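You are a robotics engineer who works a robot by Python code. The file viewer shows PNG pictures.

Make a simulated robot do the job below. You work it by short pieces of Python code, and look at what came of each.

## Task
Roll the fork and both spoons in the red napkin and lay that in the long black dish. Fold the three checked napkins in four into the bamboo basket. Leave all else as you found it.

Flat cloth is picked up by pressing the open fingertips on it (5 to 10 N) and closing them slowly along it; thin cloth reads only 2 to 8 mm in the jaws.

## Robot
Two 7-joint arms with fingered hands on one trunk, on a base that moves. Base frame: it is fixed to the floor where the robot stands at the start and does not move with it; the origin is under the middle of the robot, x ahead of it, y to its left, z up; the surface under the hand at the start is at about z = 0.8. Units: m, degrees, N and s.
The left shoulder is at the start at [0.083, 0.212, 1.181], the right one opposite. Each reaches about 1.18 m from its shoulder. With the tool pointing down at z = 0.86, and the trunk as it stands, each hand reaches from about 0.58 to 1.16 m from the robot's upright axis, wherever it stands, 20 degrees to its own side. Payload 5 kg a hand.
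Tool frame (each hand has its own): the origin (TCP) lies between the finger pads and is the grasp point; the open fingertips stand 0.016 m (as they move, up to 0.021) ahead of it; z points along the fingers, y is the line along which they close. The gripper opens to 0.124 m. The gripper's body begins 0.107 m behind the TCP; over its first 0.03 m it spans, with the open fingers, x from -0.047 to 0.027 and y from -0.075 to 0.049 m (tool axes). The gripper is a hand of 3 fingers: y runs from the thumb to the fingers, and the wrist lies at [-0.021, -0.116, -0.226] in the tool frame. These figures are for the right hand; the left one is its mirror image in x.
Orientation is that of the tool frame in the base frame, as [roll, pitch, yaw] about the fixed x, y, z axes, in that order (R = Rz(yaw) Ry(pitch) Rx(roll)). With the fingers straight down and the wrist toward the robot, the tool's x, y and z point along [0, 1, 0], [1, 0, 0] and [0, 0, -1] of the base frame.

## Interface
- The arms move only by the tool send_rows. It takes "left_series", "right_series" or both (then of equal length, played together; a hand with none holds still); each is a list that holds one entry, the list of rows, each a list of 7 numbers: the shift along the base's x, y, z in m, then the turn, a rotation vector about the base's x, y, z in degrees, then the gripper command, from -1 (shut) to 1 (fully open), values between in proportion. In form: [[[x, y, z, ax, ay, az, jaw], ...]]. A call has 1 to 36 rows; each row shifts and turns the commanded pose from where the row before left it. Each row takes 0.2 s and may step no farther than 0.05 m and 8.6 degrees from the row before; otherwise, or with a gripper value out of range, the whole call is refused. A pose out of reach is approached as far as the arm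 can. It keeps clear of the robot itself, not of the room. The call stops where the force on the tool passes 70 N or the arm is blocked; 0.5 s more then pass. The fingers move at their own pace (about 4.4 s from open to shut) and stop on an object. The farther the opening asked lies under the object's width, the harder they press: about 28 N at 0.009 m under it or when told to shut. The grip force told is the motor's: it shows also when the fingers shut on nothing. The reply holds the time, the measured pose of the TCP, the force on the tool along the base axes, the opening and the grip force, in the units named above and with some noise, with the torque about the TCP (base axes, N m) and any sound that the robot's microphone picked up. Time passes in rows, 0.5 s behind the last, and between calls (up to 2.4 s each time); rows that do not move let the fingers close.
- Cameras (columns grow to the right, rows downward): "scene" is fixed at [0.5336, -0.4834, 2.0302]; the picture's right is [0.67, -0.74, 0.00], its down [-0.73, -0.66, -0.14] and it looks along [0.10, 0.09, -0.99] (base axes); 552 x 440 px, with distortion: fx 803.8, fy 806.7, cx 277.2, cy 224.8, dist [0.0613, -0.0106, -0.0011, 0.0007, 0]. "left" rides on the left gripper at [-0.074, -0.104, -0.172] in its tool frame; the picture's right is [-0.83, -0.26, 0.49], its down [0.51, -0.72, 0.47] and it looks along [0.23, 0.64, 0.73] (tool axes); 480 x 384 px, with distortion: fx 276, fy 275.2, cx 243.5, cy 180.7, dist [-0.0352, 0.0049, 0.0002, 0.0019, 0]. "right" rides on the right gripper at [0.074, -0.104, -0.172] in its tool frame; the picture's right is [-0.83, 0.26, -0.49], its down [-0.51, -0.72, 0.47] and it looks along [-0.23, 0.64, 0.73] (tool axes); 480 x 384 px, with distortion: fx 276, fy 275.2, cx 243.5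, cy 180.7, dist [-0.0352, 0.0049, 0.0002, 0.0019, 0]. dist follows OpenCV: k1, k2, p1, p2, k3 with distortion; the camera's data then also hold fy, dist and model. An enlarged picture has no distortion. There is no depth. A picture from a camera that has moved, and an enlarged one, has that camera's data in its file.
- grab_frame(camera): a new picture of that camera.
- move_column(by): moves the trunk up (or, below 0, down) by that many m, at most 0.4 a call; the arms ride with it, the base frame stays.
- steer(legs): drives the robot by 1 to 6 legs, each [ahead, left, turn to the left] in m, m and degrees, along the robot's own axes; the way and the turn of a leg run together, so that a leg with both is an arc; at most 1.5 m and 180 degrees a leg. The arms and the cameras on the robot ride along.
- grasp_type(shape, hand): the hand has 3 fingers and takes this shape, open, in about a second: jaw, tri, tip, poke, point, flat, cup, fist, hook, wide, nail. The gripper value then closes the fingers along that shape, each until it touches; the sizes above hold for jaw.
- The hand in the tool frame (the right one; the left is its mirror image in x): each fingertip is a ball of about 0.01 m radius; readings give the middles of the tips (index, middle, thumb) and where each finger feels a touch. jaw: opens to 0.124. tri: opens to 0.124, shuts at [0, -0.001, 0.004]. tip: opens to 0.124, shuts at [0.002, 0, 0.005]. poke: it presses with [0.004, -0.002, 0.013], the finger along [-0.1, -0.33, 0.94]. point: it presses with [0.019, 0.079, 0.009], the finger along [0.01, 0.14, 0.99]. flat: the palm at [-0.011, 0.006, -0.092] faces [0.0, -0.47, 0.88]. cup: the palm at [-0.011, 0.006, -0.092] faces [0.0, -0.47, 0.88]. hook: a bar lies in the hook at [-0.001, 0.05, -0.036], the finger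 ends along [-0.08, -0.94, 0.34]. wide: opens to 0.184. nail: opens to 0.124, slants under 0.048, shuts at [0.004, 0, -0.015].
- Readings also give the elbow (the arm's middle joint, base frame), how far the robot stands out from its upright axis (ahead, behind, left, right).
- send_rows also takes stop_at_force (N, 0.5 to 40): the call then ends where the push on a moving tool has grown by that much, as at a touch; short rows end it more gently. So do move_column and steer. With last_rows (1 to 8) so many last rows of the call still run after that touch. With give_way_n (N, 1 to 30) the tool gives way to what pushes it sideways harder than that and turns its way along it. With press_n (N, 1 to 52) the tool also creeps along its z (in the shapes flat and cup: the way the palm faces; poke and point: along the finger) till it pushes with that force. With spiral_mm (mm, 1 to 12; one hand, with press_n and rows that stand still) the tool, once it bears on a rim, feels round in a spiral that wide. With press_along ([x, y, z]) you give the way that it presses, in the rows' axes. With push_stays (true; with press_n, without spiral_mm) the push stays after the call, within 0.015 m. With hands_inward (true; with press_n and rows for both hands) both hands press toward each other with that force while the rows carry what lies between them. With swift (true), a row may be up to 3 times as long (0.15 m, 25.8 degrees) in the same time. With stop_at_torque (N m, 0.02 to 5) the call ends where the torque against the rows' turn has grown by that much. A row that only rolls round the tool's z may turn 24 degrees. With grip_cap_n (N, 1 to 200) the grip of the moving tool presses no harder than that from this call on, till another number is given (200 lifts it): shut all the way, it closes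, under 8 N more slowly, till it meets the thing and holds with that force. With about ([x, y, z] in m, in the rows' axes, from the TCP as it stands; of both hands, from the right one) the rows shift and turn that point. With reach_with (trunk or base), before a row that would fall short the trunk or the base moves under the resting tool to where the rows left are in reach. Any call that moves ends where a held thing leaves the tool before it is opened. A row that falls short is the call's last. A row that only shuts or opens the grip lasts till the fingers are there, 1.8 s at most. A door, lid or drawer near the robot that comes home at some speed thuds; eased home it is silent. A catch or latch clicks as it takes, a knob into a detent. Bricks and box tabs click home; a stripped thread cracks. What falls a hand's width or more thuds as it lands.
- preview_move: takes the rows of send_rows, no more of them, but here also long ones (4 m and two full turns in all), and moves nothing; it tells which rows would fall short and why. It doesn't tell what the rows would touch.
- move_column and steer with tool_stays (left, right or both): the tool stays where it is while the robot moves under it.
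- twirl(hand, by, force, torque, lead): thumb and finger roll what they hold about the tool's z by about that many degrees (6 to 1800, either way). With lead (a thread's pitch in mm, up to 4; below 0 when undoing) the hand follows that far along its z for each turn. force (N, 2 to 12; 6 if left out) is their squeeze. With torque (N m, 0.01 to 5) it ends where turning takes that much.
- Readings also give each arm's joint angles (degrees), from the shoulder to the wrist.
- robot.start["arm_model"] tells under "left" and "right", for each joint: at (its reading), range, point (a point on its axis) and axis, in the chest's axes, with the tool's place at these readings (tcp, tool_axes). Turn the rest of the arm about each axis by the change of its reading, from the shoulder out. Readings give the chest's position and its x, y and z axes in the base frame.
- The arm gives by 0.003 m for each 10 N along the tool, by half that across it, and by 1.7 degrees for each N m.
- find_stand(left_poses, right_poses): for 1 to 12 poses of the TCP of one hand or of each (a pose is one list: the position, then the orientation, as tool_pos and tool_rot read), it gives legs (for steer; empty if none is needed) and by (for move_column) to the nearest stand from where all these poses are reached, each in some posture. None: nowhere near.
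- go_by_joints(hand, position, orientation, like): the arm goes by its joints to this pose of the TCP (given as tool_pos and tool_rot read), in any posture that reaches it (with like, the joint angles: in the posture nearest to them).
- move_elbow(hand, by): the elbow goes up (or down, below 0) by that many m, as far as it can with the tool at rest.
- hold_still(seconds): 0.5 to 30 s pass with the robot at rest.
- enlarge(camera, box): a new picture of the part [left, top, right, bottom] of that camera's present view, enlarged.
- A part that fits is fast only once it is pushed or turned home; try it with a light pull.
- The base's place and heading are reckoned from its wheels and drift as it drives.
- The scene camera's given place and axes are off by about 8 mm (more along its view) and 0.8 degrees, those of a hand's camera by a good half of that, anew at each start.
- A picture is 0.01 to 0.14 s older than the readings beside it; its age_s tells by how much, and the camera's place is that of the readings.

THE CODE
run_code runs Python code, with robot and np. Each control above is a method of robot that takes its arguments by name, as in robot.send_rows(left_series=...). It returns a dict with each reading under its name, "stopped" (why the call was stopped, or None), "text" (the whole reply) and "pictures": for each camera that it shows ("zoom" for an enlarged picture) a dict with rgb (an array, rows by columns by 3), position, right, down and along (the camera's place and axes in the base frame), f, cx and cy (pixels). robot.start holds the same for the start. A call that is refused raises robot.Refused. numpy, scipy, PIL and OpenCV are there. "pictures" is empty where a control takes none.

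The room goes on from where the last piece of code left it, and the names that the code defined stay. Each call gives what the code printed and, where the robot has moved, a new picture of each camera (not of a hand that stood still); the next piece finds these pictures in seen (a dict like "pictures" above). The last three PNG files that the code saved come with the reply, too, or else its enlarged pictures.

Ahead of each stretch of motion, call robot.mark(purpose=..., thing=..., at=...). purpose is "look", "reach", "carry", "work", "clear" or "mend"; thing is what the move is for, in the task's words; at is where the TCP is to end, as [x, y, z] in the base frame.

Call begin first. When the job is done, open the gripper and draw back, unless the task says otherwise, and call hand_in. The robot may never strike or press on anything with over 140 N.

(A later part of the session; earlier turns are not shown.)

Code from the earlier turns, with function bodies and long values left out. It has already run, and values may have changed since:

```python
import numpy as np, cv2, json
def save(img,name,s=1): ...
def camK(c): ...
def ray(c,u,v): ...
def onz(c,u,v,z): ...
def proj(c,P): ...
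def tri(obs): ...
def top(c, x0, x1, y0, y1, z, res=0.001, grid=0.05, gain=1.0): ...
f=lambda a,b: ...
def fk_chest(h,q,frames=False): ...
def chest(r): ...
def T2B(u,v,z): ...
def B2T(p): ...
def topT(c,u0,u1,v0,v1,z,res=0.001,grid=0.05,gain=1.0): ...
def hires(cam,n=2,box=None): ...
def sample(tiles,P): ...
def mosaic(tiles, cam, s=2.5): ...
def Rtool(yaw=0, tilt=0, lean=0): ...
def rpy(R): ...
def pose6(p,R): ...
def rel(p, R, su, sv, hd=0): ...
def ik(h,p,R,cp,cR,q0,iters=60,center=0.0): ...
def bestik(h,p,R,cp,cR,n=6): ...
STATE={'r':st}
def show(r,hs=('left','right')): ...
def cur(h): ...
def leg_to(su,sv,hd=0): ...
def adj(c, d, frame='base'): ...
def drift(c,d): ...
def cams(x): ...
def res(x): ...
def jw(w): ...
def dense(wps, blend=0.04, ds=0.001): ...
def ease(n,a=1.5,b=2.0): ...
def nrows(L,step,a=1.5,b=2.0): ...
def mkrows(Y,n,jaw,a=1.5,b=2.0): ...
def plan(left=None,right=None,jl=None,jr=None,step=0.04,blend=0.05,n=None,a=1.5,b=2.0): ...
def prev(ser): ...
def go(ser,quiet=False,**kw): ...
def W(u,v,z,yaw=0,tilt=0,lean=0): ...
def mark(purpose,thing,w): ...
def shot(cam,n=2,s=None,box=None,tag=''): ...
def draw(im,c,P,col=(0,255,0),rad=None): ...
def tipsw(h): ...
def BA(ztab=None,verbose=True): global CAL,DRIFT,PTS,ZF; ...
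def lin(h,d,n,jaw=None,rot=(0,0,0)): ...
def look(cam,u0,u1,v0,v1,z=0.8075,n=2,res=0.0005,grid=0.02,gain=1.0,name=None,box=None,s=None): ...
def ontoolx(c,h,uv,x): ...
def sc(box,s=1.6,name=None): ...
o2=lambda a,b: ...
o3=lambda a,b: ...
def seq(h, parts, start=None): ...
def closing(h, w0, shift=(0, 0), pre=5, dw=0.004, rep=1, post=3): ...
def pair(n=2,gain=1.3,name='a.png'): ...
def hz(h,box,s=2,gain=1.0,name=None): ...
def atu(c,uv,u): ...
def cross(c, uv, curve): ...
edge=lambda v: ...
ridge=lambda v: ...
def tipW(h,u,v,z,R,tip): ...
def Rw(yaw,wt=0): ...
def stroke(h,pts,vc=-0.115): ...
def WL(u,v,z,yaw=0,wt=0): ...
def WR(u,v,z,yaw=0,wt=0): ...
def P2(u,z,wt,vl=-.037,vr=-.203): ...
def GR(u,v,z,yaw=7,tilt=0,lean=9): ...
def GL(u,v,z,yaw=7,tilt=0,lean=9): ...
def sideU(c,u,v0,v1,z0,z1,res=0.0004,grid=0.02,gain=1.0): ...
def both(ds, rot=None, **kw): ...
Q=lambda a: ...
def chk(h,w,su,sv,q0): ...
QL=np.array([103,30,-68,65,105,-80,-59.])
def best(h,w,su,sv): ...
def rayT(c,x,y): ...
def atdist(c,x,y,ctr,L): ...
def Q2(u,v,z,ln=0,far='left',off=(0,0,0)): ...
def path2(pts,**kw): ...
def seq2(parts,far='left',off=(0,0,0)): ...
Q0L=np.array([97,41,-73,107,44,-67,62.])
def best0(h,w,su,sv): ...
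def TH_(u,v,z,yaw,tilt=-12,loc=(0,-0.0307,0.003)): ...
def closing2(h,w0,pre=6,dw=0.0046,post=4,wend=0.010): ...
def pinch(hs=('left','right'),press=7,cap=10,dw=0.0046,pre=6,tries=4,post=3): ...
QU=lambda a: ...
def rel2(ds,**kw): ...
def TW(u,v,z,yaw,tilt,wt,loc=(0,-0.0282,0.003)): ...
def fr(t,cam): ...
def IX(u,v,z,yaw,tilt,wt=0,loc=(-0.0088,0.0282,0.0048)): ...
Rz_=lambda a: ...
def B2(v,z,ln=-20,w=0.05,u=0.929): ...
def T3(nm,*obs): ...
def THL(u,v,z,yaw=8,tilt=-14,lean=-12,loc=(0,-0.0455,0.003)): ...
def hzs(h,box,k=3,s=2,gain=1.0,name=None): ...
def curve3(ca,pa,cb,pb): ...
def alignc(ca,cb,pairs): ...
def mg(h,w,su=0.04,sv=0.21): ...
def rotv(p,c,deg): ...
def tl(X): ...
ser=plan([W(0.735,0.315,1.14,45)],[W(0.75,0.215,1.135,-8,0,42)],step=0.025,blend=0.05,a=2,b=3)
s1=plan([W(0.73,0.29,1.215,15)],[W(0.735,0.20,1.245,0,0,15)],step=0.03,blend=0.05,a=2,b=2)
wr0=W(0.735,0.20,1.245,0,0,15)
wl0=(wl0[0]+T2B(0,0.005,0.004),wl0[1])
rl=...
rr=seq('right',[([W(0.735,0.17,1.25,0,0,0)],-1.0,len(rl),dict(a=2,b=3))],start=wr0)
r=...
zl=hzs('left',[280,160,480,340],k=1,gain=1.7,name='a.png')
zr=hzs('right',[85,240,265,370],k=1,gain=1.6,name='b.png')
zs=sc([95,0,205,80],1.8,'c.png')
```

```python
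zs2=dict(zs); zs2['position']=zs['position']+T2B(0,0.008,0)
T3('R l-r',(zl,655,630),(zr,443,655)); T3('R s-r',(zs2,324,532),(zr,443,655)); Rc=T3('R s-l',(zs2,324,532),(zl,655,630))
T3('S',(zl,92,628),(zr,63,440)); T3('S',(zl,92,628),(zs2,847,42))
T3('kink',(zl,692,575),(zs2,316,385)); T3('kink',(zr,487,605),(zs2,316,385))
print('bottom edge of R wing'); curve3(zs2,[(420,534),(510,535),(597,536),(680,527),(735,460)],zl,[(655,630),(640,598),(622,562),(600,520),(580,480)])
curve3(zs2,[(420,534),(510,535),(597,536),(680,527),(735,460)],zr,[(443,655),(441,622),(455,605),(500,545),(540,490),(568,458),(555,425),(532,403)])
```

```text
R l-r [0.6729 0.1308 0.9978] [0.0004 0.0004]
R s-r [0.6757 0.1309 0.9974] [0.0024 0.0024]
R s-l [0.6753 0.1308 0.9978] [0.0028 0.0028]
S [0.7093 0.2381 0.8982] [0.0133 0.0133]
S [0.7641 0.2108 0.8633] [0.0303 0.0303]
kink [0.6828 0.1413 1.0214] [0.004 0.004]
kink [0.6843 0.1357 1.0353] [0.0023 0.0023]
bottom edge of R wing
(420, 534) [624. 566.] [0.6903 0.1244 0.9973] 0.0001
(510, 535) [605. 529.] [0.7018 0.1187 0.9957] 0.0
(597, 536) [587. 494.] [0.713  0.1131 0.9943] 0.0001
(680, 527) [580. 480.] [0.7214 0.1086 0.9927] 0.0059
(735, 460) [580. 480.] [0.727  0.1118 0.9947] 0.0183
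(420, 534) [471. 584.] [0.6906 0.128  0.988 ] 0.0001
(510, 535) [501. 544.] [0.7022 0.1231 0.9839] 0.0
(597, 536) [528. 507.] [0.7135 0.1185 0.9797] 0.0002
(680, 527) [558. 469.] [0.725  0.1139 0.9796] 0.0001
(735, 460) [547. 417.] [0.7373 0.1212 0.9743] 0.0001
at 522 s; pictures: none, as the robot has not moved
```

```python
ser=plan([W(0.70,0.335,1.02,5,0,-68)],[W(0.75,0.17,1.25,-66)],step=0.025,blend=0.05,a=2,b=4)
r=prev(ser)
if 'every row is in reach' in r['text']:
    mark('reach','purple checked napkin',T2B(0.69,0.2,1.01))
    for k in ser: ser[k][0]+=lin(k.split('_')[0],(0,0,0),2,ser[k][0][-1][6])
    r=go(ser)
    cl=shot('left',2); cr=shot('right',2)
    save(np.clip(cl['rgb']*1.5,0,255),'b.png'); save(np.clip(cr['rgb']*1.3,0,255),'c.png')
```

```text
preview [18, 18] every row is in reach
left fingertips at the last pose, as now bent (base frame): [[0.796, 0.069, 1.028], [0.799, 0.077, 1.004], [0.744, 0.087, 1.02]]
right fingertips at the last pose, as now bent (base frame): [[0.773, -0.092, 1.245], [0.749, -0.094, 1.245], [0.761, -0.08, 1.246]]
t 526.6 stopped: None base [0.1076, 0.1889, -19.2] chest [0.1696, 0.1651, 1.1898]
  left T [0.7005 0.3347 1.0214] yaw 5.0 z [ 0.08 -0.92 -0.37] F [-0.2 -0.8  0.1] w 0.0358 gf 0.1 q [102  74 -81 128  48 -15 109] el [0.28 0.88 1.13]
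  right T [0.7503 0.1693 1.2494] yaw -66.1 z [ 0. -0. -1.] F [-0.   0.1 -0.4] w 0.0 gf 14.7 q [ 159   20 -103   93   96 -115  128] el [ 0.49 -0.13  1.45]
  | left joints allow a turn about the tool's z of: [360.0, -160.0]
  | right joints allow a turn about the tool's z of: [50.0, -240.0]
  wall 11 s
at 527 s; pictures: scene, right, left, b.png, c.png
```

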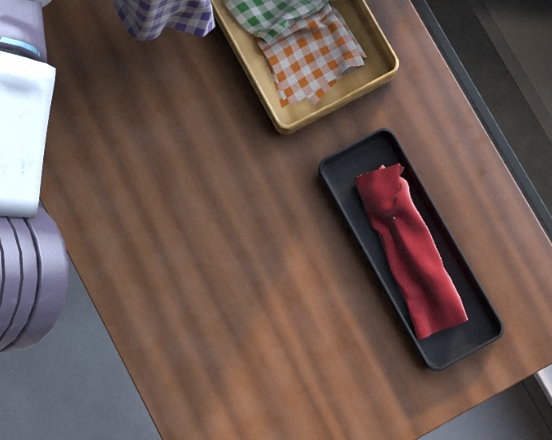

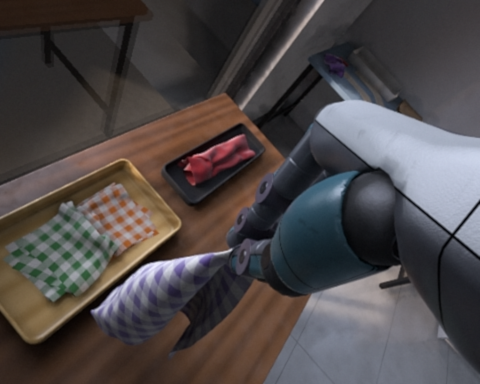

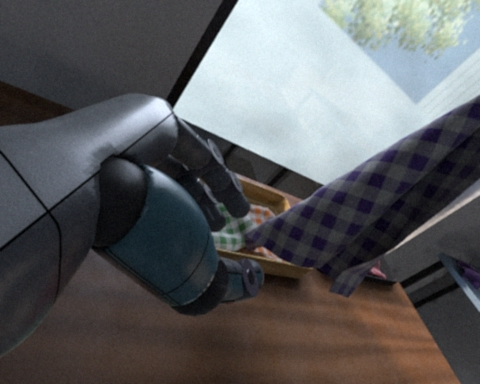

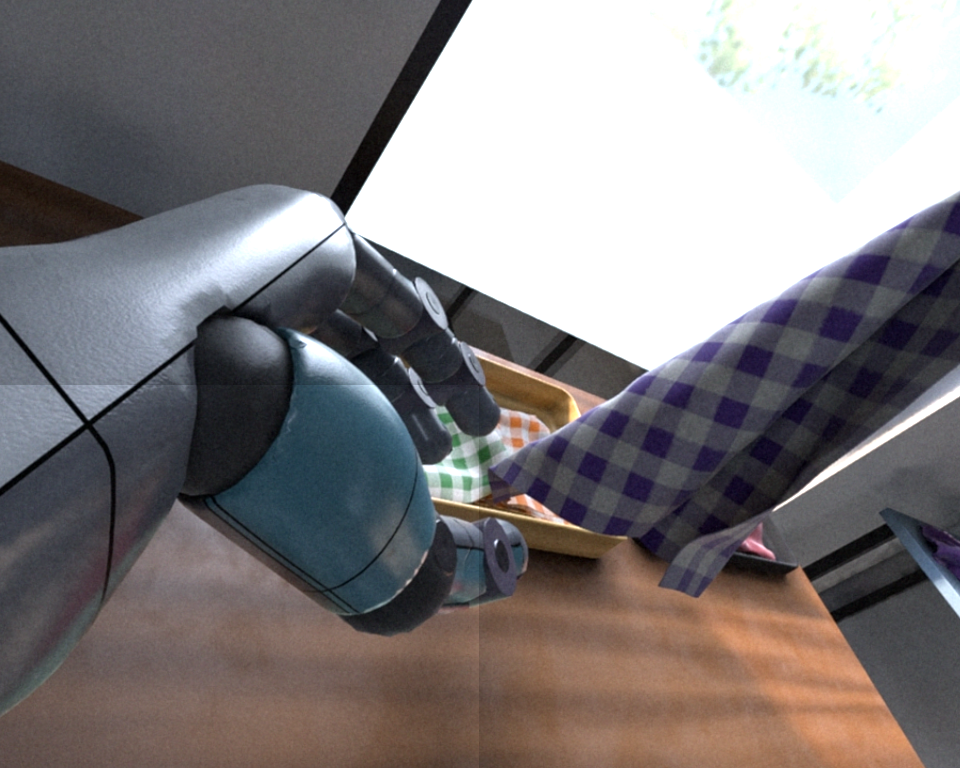

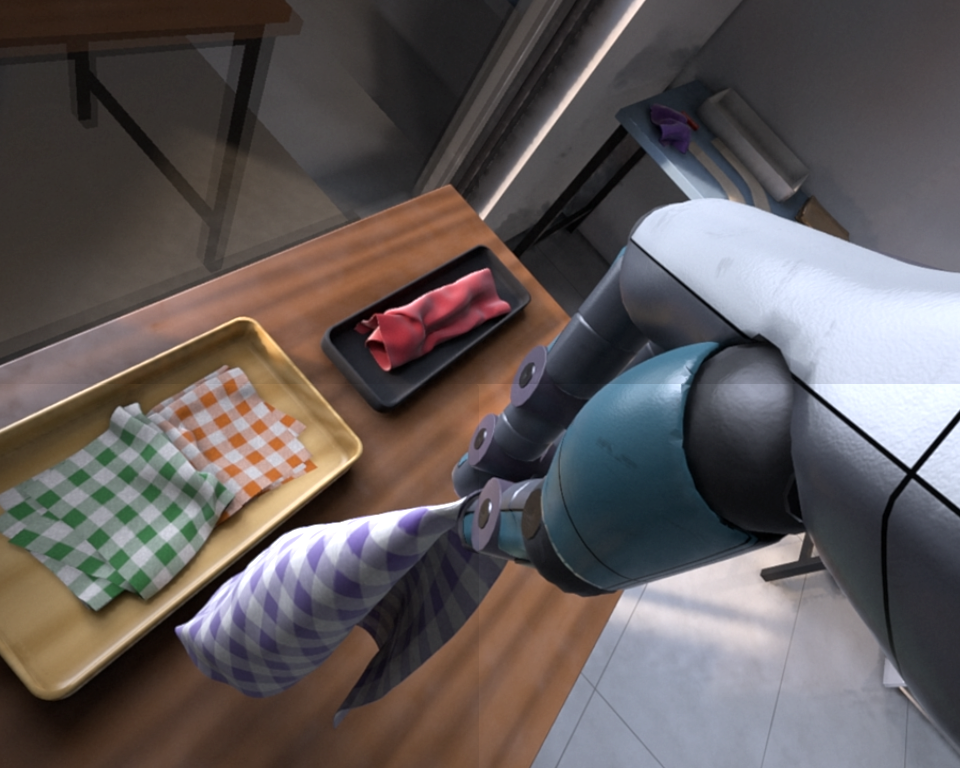

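```python
zl=hzs('left',[230,150,480,330],k=4,gain=2.6,name='a.png'); zl3=hzs('left',[290,205,410,305],k=4,gain=3.0,name='b.png'); zs=sc([100,0,230,70],1.8,'c.png'); zr=hzs('right',[85,240,265,370],k=1,gain=1.6)
```

```text
at 527 s; pictures: a.png, b.png, c.png
```

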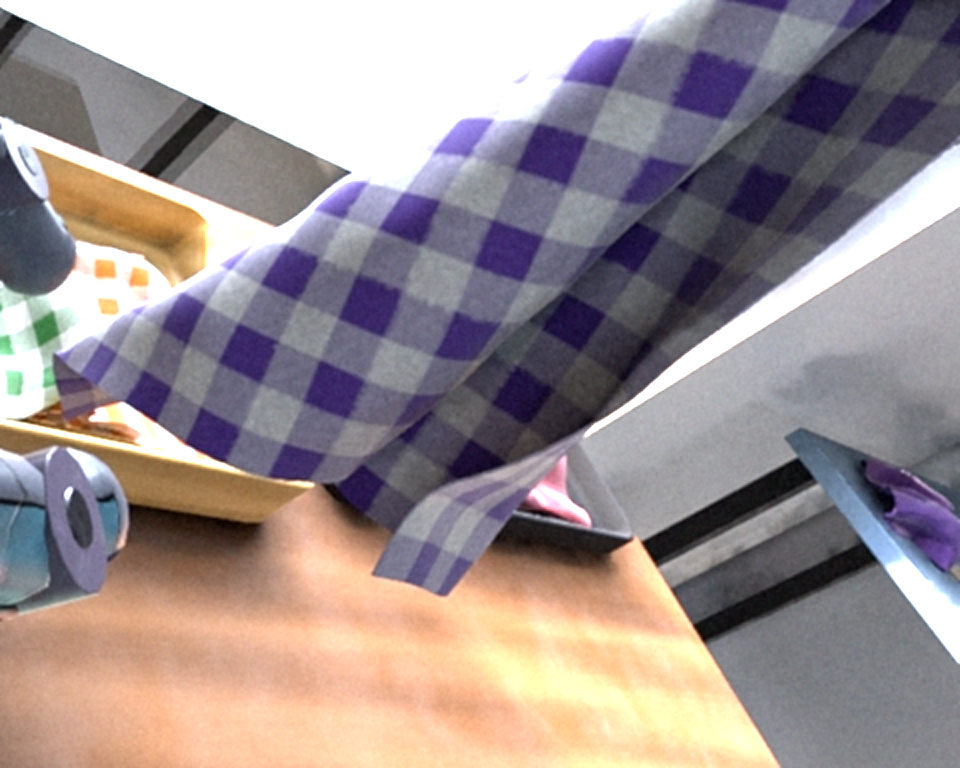

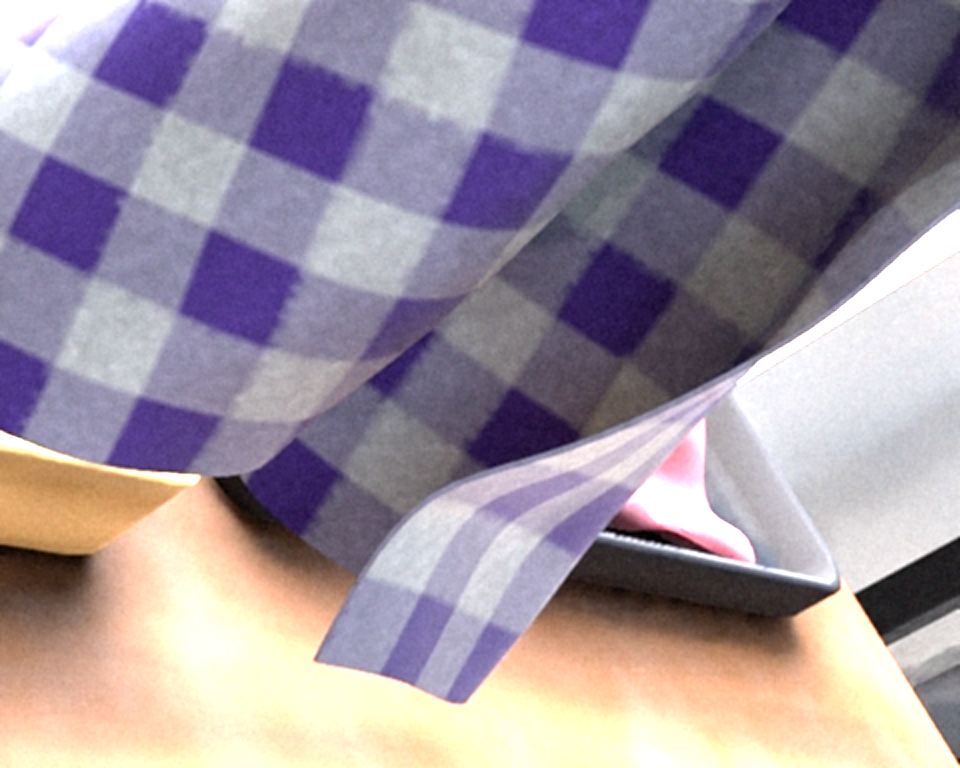

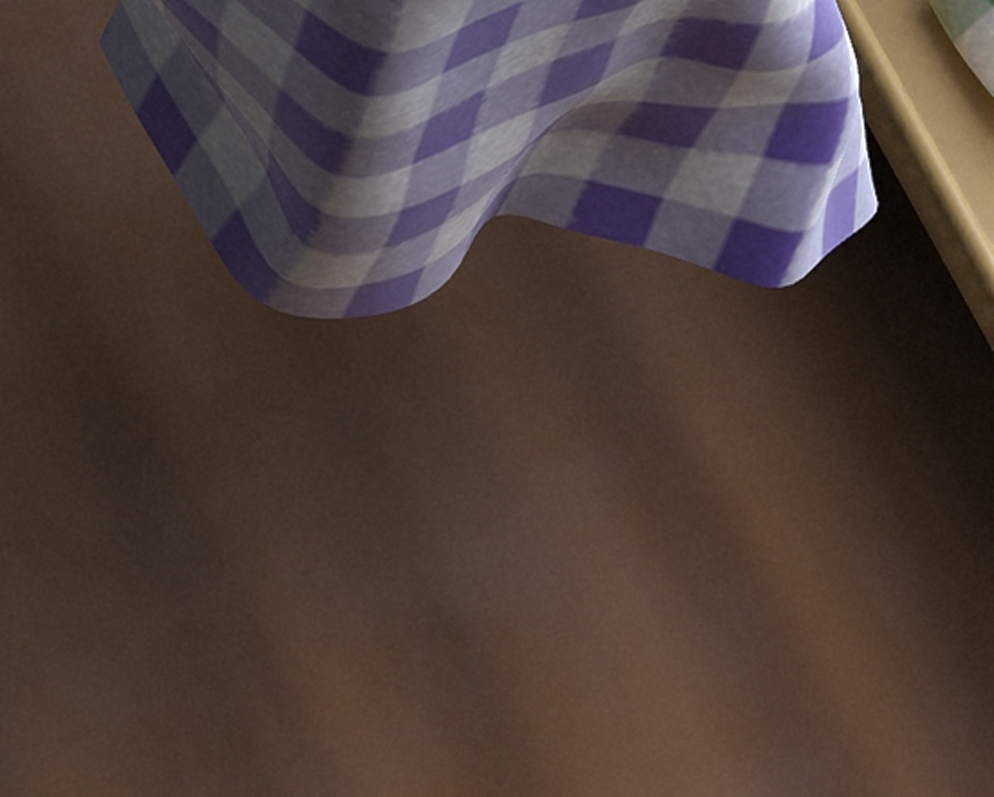

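```python
def curq(h): return np.array(STATE['r'][h+'_joint angles'],float)
def mq(h,w,q0=None,su=0.04,sv=0.21):
    q,e,m=chk(h,w,su,sv,curq(h) if q0 is None else q0); return (round(-e*1000) if e>0.002 else round(m))
for yaw in (-60,-75,-90):
    for tilt in (0,25,45):
        print(yaw,tilt,[(u,v,z,mq('right',W(u,v,z,yaw,tilt))) for v in (0.0,) for (u,z) in ((0.64,1.1),(0.85,0.96),(0.72,0.92),(0.64,0.85))],[(u,v,z,mq('right',W(u,v,z,yaw,tilt))) for v in (-0.1,) for (u,z) in ((0.64,1.1),(0.64,0.85))])
for wt in (0,-15,-30):
    print('left',wt,[(u,v,z,max(mq('left',W(u,v,z,0,wt),Q0L),mq('left',W(u,v,z,0,wt),QL))) for v in (0.16,0.26) for (u,z) in ((0.64,1.1),(0.85,0.96),(0.64,0.85))])
save(zr['rgb'],'a.png')
zs2=dict(zs); zs2['position']=zs['position']+T2B(0,0.008,0)
T3('R',(zl3,316,660),(zs2,100,42)); T3('p12',(zl3,417,640),(zs2,168,115)); T3('w21',(zl3,415,555),(zs2,160,20)); T3('w23',(zl3,495,570),(zs2,232,165));T3('p14',(zl3,480,665),(zs2,245,255))
```

```text
-60 0 [(0.64, 0.0, 1.1, 3), (0.85, 0.0, 0.96, 14), (0.72, 0.0, 0.92, 10), (0.64, 0.0, 0.85, 8)] [(0.64, -0.1, 1.1, 0), (0.64, -0.1, 0.85, 10)]
-60 25 [(0.64, 0.0, 1.1, 10), (0.85, 0.0, 0.96, 22), (0.72, 0.0, 0.92, 22), (0.64, 0.0, 0.85, 20)] [(0.64, -0.1, 1.1, 8), (0.64, -0.1, 0.85, 22)]
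-60 45 [(0.64, 0.0, 1.1, 16), (0.85, 0.0, 0.96, 24), (0.72, 0.0, 0.92, 28), (0.64, 0.0, 0.85, 28)] [(0.64, -0.1, 1.1, 12), (0.64, -0.1, 0.85, 32)]
-75 0 [(0.64, 0.0, 1.1, 2), (0.85, 0.0, 0.96, 11), (0.72, 0.0, 0.92, 8), (0.64, 0.0, 0.85, 7)] [(0.64, -0.1, 1.1, 0), (0.64, -0.1, 0.85, 6)]
-75 25 [(0.64, 0.0, 1.1, 9), (0.85, 0.0, 0.96, 20), (0.72, 0.0, 0.92, 20), (0.64, 0.0, 0.85, 21)] [(0.64, -0.1, 1.1, 6), (0.64, -0.1, 0.85, 22)]
-75 45 [(0.64, 0.0, 1.1, 17), (0.85, 0.0, 0.96, 26), (0.72, 0.0, 0.92, 29), (0.64, 0.0, 0.85, 25)] [(0.64, -0.1, 1.1, 13), (0.64, -0.1, 0.85, 29)]
-90 0 [(0.64, 0.0, 1.1, 2), (0.85, 0.0, 0.96, 9), (0.72, 0.0, 0.92, 8), (0.64, 0.0, 0.85, 3)] [(0.64, -0.1, 1.1, 0), (0.64, -0.1, 0.85, 5)]
-90 25 [(0.64, 0.0, 1.1, 9), (0.85, 0.0, 0.96, 18), (0.72, 0.0, 0.92, 18), (0.64, 0.0, 0.85, 15)] [(0.64, -0.1, 1.1, 5), (0.64, -0.1, 0.85, 21)]
-90 45 [(0.64, 0.0, 1.1, 19), (0.85, 0.0, 0.96, 28), (0.72, 0.0, 0.92, 31), (0.64, 0.0, 0.85, 22)] [(0.64, -0.1, 1.1, 15), (0.64, -0.1, 0.85, 26)]
left 0 [(0.64, 0.16, 1.1, 19), (0.85, 0.16, 0.96, 31), (0.64, 0.16, 0.85, 18), (0.64, 0.26, 1.1, 13), (0.85, 0.26, 0.96, 33), (0.64, 0.26, 0.85, 12)]
left -15 [(0.64, 0.16, 1.1, 11), (0.85, 0.16, 0.96, 29), (0.64, 0.16, 0.85, 12), (0.64, 0.26, 1.1, 5), (0.85, 0.26, 0.96, 32), (0.64, 0.26, 0.85, 7)]
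left -30 [(0.64, 0.16, 1.1, 5), (0.85, 0.16, 0.96, 29), (0.64, 0.16, 0.85, 11), (0.64, 0.26, 1.1, -11), (0.85, 0.26, 0.96, 27), (0.64, 0.26, 0.85, 5)]
R [0.687  0.2062 0.9978] [0.0039 0.0039]
p12 [0.6906 0.1869 1.0019] [0.0046 0.0046]
w21 [0.6965 0.1974 1.0129] [0.005 0.005]
w23 [0.6976 0.171  1.009 ] [0.003 0.003]
p14 [0.6918 0.1614 0.9952] [0.0039 0.0039]
at 527 s; pictures: a.png
```

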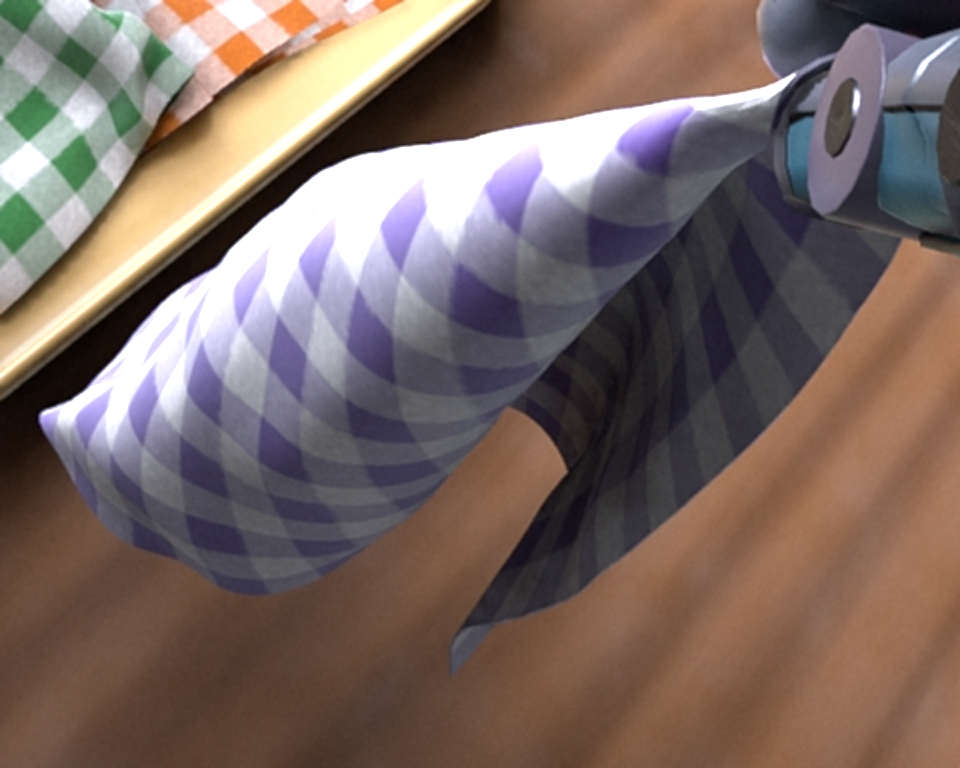

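```python
Rc=T3('R',(zl3,316,660),(zr,451,673)); T3('R rs',(zs2,100,42),(zr,451,673))
zs3=alignc(zl3,zs2,[((316,660),(100,42)),((417,640),(168,115)),((480,665),(245,255))])
c0=T3('R',(zl3,316,660),(zs3,100,42)); a=T3('p12',(zl3,417,640),(zs3,168,115)); b=T3('w21',(zl3,415,555),(zs3,160,20)); d=T3('w23',(zl3,495,570),(zs3,232,165)); e=T3('p14',(zl3,480,665),(zs3,245,255))
e1=(e-a)/np.linalg.norm(e-a); e2=d-(a+e)/2; print(np.linalg.norm(e-a),np.linalg.norm(e2)); e2/=np.linalg.norm(e2); n=np.cross(e1,e2); print(e1.round(2),e2.round(2),(n/np.linalg.norm(n)).round(2))
```

```text
R [0.6834 0.2079 0.9982] [0.0011 0.0011]
R rs [0.6879 0.2078 1.0001] [0.0031 0.0031]
shift [-0.0079 -0.0022 -0.0012]
R [0.6831 0.2052 0.9972] [0.0002 0.0002]
p12 [0.6867 0.1858 1.0013] [0.0005 0.0005]
w21 [0.6925 0.1964 1.0124] [0.0008 0.0008]
w23 [0.6936 0.17   1.0085] [0.0011 0.0011]
p14 [0.6878 0.1602 0.9946] [0.0003 0.0003]
0.02646414640513387 0.01266127803185443
[ 0.04 -0.97 -0.25] [ 0.5  -0.24  0.83] [-0.87 -0.16  0.47]
at 527 s; pictures: none, as the robot has not moved
```

```python
Lp=[(145,395),(212,435),(297,465),(335,388),(372,305),(465,335),(508,250),(552,155),(410,218),(655,182),(712,85),(250,352)]
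Rp=[(245,578),(330,560),(225,535),(200,470),(285,455),(295,520),(375,505),(360,490),(375,350),(295,355),(490,295),(630,245),(500,370),(430,470),(380,440),(205,375),(145,490),(140,400),(440,420),(150,552)]
for p_ in Lp:
    res=[]
    for q_ in Rp:
        X,e=tri([(zl,*p_),(zr,*q_)]); X=B2T(X)
        if e[0]<0.003 and 0.86<X[2]<1.15: res.append((q_,X.round(3).tolist(),round(e[0],4)))
    print(p_,res)
T3('S',(zl,55,355),(zr,42,415))
```

```text
(145, 395) [((200, 470), [0.764, 0.217, 0.95], 0.0027), ((205, 375), [0.781, 0.197, 0.931], 0.0008), ((150, 552), [0.754, 0.235, 0.963], 0.0013)]
(212, 435) [((245, 578), [0.734, 0.225, 0.976], 0.0008), ((285, 455), [0.75, 0.199, 0.956], 0.0007), ((295, 355), [0.766, 0.176, 0.937], 0.0011)]
(297, 465) [((330, 560), [0.722, 0.21, 0.989], 0.003), ((375, 505), [0.725, 0.195, 0.981], 0.0009), ((360, 490), [0.729, 0.194, 0.979], 0.0015), ((380, 440), [0.734, 0.181, 0.971], 0.0005)]
(335, 388) [((330, 560), [0.728, 0.216, 1.016], 0.0003), ((360, 490), [0.734, 0.201, 1.008], 0.0013), ((375, 350), [0.754, 0.172, 0.99], 0.0011), ((380, 440), [0.74, 0.19, 1.002], 0.0023)]
(372, 305) [((330, 560), [0.734, 0.223, 1.042], 0.0028), ((295, 520), [0.741, 0.219, 1.038], 0.0019), ((375, 350), [0.759, 0.183, 1.023], 0.0026)]
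(465, 335) [((490, 295), [0.749, 0.156, 1.033], 0.0014), ((430, 470), [0.73, 0.195, 1.048], 0.0004), ((440, 420), [0.735, 0.186, 1.044], 0.0008)]
(508, 250) [((375, 505), [0.735, 0.213, 1.076], 0.0027), ((430, 470), [0.735, 0.203, 1.075], 0.0019), ((440, 420), [0.741, 0.195, 1.072], 0.0017)]
(552, 155) [((330, 560), [0.737, 0.23, 1.102], 0.0024), ((375, 505), [0.741, 0.22, 1.101], 0.0004), ((360, 490), [0.743, 0.219, 1.1], 0.0014), ((380, 440), [0.748, 0.211, 1.099], 0.0007)]
(410, 218) [((245, 578), [0.743, 0.237, 1.067], 0.0019), ((285, 455), [0.756, 0.218, 1.06], 0.0009), ((295, 520), [0.747, 0.226, 1.064], 0.0016), ((295, 355), [0.769, 0.202, 1.053], 0.0024)]
(655, 182) [((500, 370), [0.74, 0.188, 1.109], 0.0025)]
(712, 85) [((500, 370), [0.745, 0.197, 1.135], 0.0007)]
(250, 352) [((245, 578), [0.74, 0.232, 1.006], 0.0027), ((225, 535), [0.748, 0.227, 1.0], 0.0006)]
S [0.8    0.2292 0.9206] [0.0025 0.0025]
at 527 s; pictures: none, as the robot has not moved
```

```python
Rg=Rtool(8,18,-75); G=rotv([0.691,0.187,1.006],[0.7503,0.1693,0],-23); print(G,B2T(Rg[:,1]).round(2),B2T(Rg[:,2]).round(2))
tcp=T2B(*G)-Rg@np.array([-0.0045,0,0.0035])
ser=plan([(tcp-0.058*Rg[:,2],Rg)],[W(0.75,0.17,1.25,-89)],jl=jw(0.024),step=0.02,blend=0.05,a=2,b=4)
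r=prev(ser)
if 'every row is in reach' in r['text']:
    for k in ser: ser[k][0]+=lin(k.split('_')[0],(0,0,0),2,ser[k][0][-1][6])
    r=go(ser)
```

```text
[0.70263    0.20876329 1.006     ] [ 0.94  0.13 -0.31] [ 0.06 -0.97 -0.25]
preview [10, 10] every row is in reach
left fingertips at the last pose, as now bent (base frame): [[0.773, 0.01, 1.015], [0.768, 0.017, 0.992], [0.72, 0.025, 1.025]]
right fingertips at the last pose, as now bent (base frame): [[0.771, -0.095, 1.245], [0.749, -0.087, 1.246], [0.767, -0.08, 1.246]]
t 529.3 stopped: None base [0.1076, 0.1889, -19.2] chest [0.1696, 0.1651, 1.1895]
  left T [0.697  0.2684 1.0168] yaw 8.4 z [ 0.06 -0.97 -0.25] F [-0.2 -0.9  0.1] w 0.025 gf 0.0 q [ 98  66 -76 130  49 -26 128] el [0.33 0.85 1.1 ]
  right T [0.7502 0.1701 1.2504] yaw -88.7 z [-0.  0. -1.] F [-0.2 -0.2 -0.2] w 0.0 gf 15.3 q [ 165   14 -116   84  113 -115  144] el [ 0.47 -0.08  1.49]
  | left joints allow a turn about the tool's z of: [360.0, -140.0]
  | right joints allow a turn about the tool's z of: [20.0, -260.0]
  wall 7 s
at 529 s; pictures: scene, right, left
```

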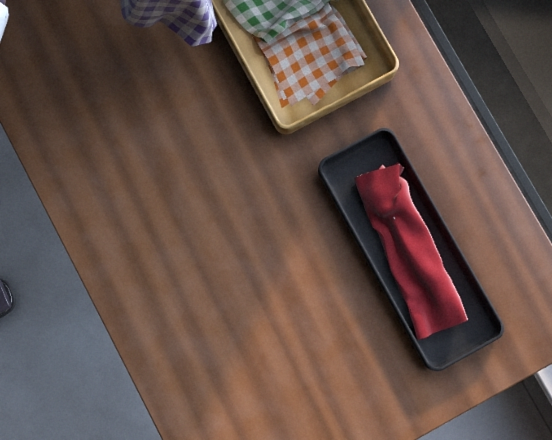

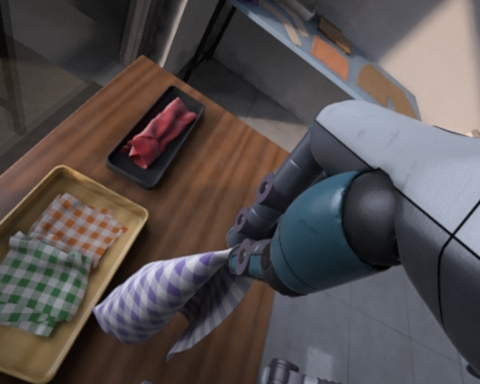

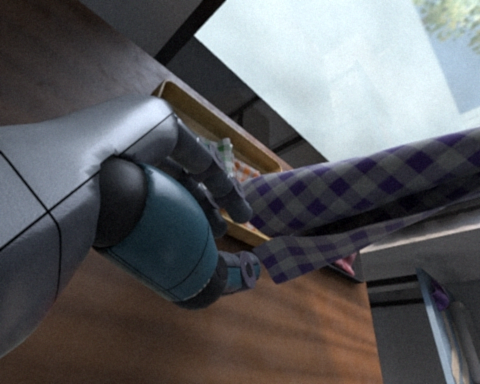

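```python
zl=hzs('left',[200,170,380,330],k=2,gain=2.2,name='a.png'); zr=hzs('right',[60,250,240,384],k=1,gain=1.6,name='b.png'); zs=sc([95,0,205,60],1.8,'c.png')
```

```text
at 529 s; pictures: a.png, b.png, c.png
```

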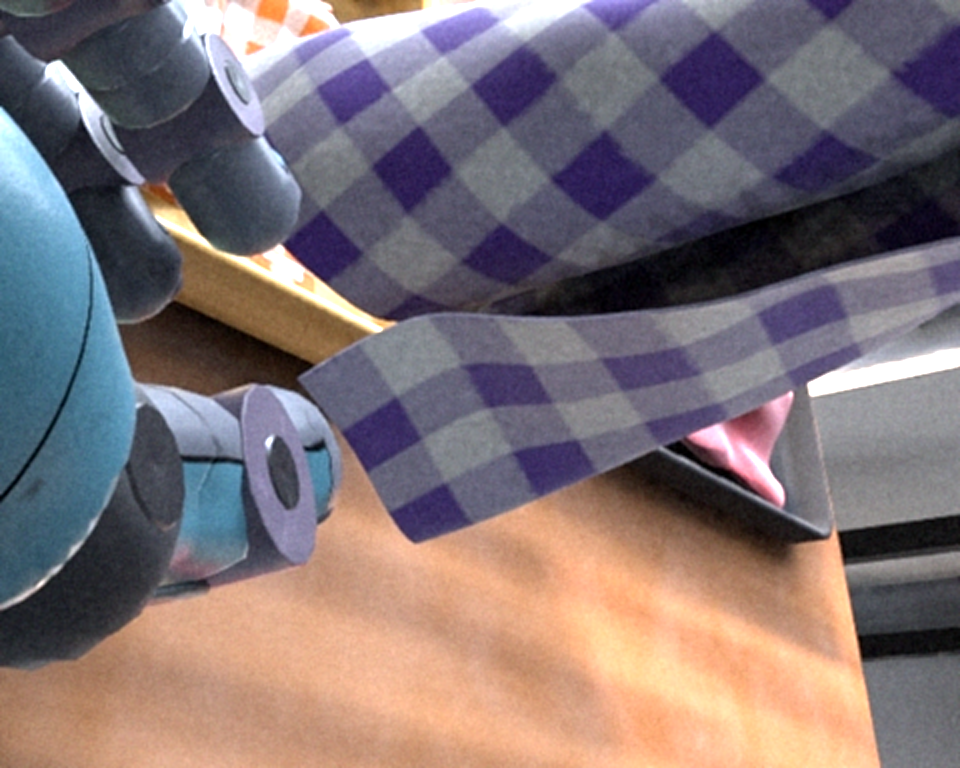

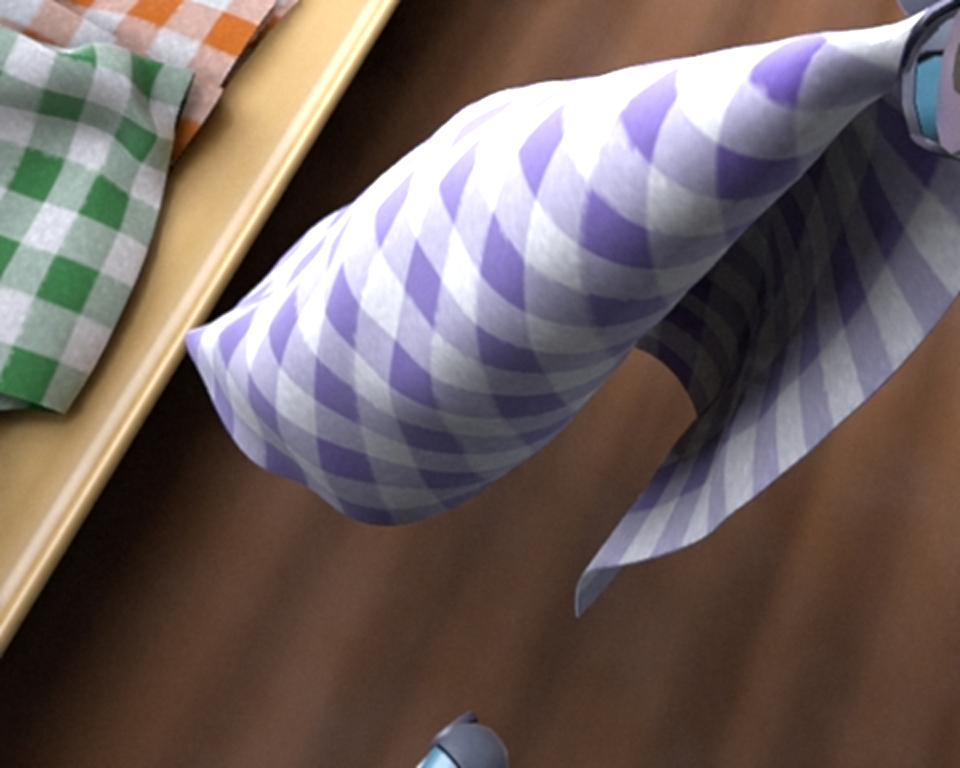

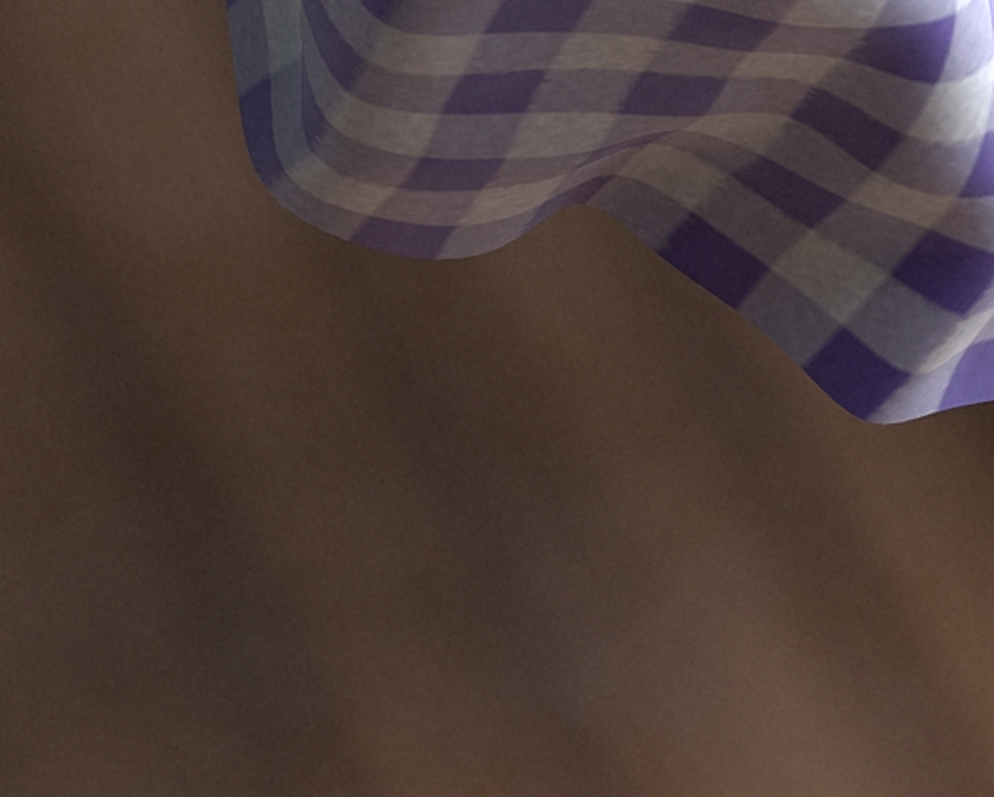

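```python
p,R=cur('left')
for t in tipsw('left'): print(proj(zr,t).round(), zr['f']*0.01/np.linalg.norm(t-zr['position']))
X=T3('R',(zl,299,380),(zr,578,618)); print(tl(X))
# PnP on the corner's checks (i along RS, j along RP)
obj=np.array([[0,0],[1,0],[2,0],[3,0],[0,1],[1,1],[2,1],[3,1]],float)
img=np.array([[299,380],[338,430],[366,474],[392,513],[358,345],[398,398],[423,440],[448,482]],float)
K=np.array([[zl['f'],0,zl['cx']],[0,zl['f'],zl['cy']],[0,0,1]])
ok,rv,tv,er=cv2.solvePnPGeneric(np.c_[obj*0.0133,np.zeros(8)],img,K,None,flags=cv2.SOLVEPNP_IPPE)
Rc_=np.array([zl['right'],zl['down'],zl['along']]).T
for r_,t_,e_ in zip(rv,tv,er):
    Q=Rc_@cv2.Rodrigues(r_)[0]; X0=zl['position']+Rc_@t_.ravel(); print(e_,B2T(X0).round(4),tl(B2T(X0)),(R.T@Q[:,0]).round(2),(R.T@Q[:,1]).round(2))
print(STATE['r']['left_fingertips'])
```

```text
[474. 747.] 34.11103138618416
[473. 779.] 32.249030397454824
[660. 805.] 33.47155449632377
R [0.7041 0.234  1.0001] [0.0015 0.0015]
[0.0055 0.0071 0.0377]
[2.68638207] [0.7065 0.2253 0.994 ] [0.0085 0.0101 0.0478] [ 0.08 -0.44  0.9 ] [-0.98  0.11  0.15]
[5.25809595] [0.7137 0.2104 0.9811] [0.0147 0.0189 0.0659] [-0.29 -0.93 -0.23] [-0.92  0.2   0.35]
[[-0.0093, 0.0223, 0.0044], [0.0154, 0.0221, 0.0043], [0.0001, -0.0215, 0.0027]]
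at 529 s; pictures: none, as the robot has not moved
```

```python
tg=p+R@np.array([-0.003,0.0025,0.056])
mark('reach','purple checked napkin',tg)
rows=seq('left',[([(tg,R)],jw(0.024),6,dict(a=1,b=2))])+lin('left',(0,0,0),1,jw(0.014))+lin('left',(0,0,0),3,-1.0)
r=go({'left_series':[rows]},grip_cap_n=15)
zl=hzs('left',[180,150,360,310],k=2,gain=2.2,name='a.png'); zr=hzs('right',[80,270,240,384],k=1,gain=1.6,name='b.png')
```

```text
t 534.4 stopped: None base [0.1076, 0.1889, -19.2] chest [0.1695, 0.1653, 1.1896]
  left T [0.7043 0.2146 1.0046] yaw 8.3 z [ 0.06 -0.97 -0.25] F [-0.2 -0.9  0.4] w 0.0 gf 14.8 q [ 95  59 -74 129  40 -32 135] el [0.37 0.82 1.06]
  | left joints allow a turn about the tool's z of: [360.0, -140.0]
  wall 16 s
at 536 s; pictures: scene, left, a.png, b.png
```

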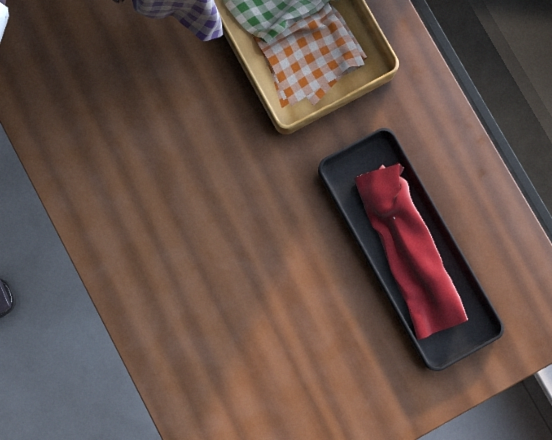

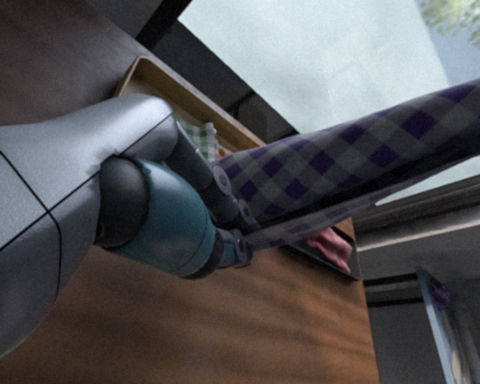

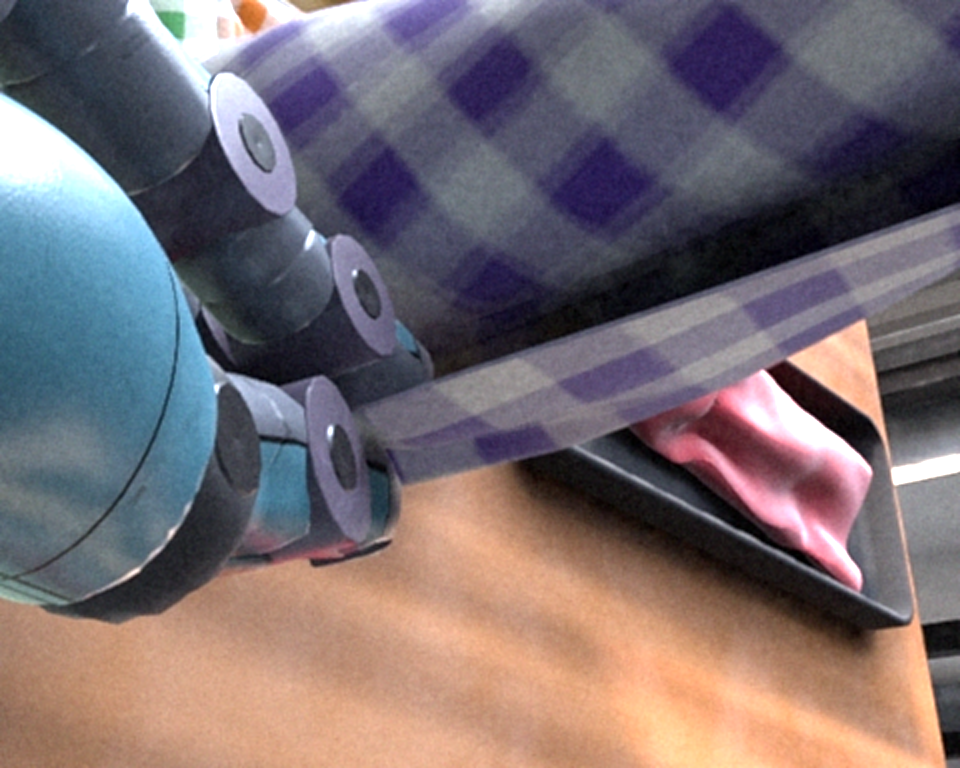

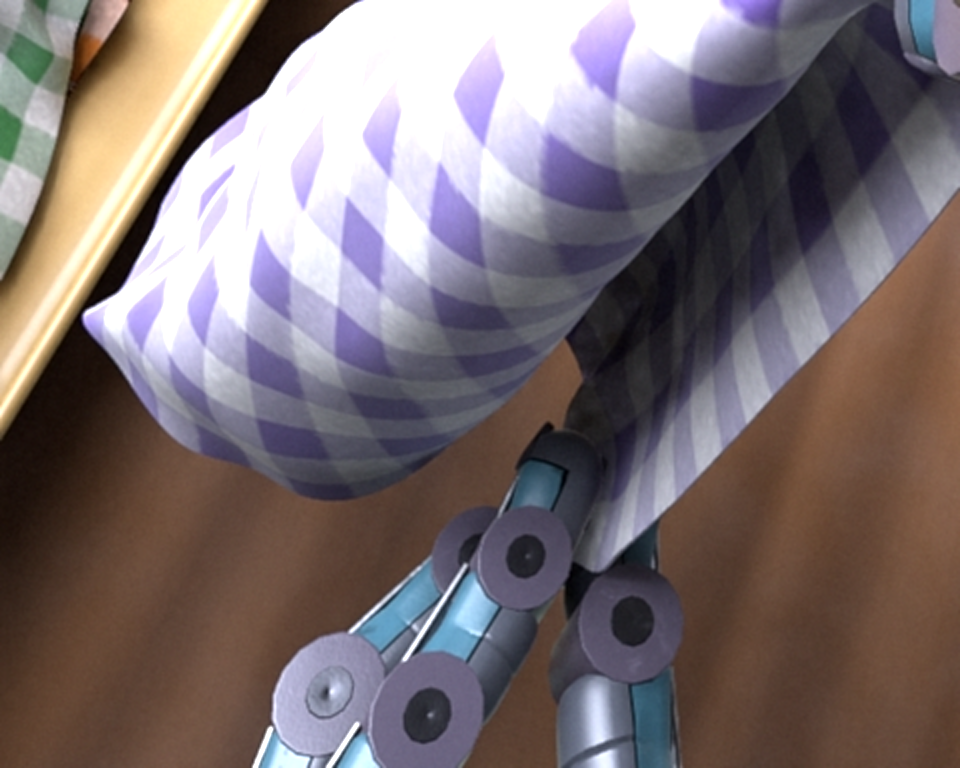

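```python
wl=[W(0.69,0.235,1.10,5,10,-50),W(0.66,0.245,1.15,0,0,-20)]
wr=[W(0.71,0.085,1.21,-80,20),W(0.66,0.005,1.15,-65,42)]
ser=plan(wl,wr,step=0.028,blend=0.08,a=2,b=4)
def dists(ser):
    a=cur('left')[0]+np.cumsum(np.array(ser['left_series'][0])[:,:3],0); b=cur('right')[0]+np.cumsum(np.array(ser['right_series'][0])[:,:3],0)
    return np.linalg.norm(a-b,axis=1).round(3)
print(dists(ser)); r=prev(ser)
if 'every row is in reach' in r['text']:
    mark('work','purple checked napkin',wl[-1])
    for k in ser: ser[k][0]+=lin(k.split('_')[0],(0,0,0),2,-1.0)
    r=go(ser)
    cl=shot('left',2); cr=shot('right',2)
    save(np.clip(cl['rgb']*1.3,0,255),'b.png'); save(np.clip(cr['rgb']*1.3,0,255),'c.png')
```

```text
[0.247 0.234 0.216 0.202 0.192 0.188 0.188 0.192 0.198 0.206 0.215 0.225
 0.232 0.237 0.24 ]
preview [15, 15] every row is in reach
left fingertips at the last pose, as now bent (base frame): [[0.704, 0.0, 1.149], [0.708, 0.024, 1.141], [0.696, 0.016, 1.145]]
right fingertips at the last pose, as now bent (base frame): [[0.633, -0.213, 1.144], [0.609, -0.216, 1.145], [0.624, -0.204, 1.152]]
t 539.4 stopped: None base [0.1076, 0.1889, -19.2] chest [0.1697, 0.1655, 1.1897]
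  left T [0.6606 0.2455 1.1506] yaw -0.3 z [-0.   -0.34 -0.94] F [-0.3 -1.2 -0.4] w 0.0 gf 15.2 q [137  50 -82 129  76 -76  89] el [0.44 0.77 1.27]
  right T [0.6602 0.0052 1.15  ] yaw -65.1 z [-0.28  0.61 -0.74] F [ 0.5 -0.5 -0.4] w 0.0 gf 14.9 q [ 154   57 -104  110  115  -95  117] el [ 0.37 -0.38  1.33]
  | left joints allow a turn about the tool's z of: [240.0, -120.0]
  | right joints allow a turn about the tool's z of: [80.0, -230.0]
  wall 16 s
at 541 s; pictures: scene, right, left, b.png, c.png
```

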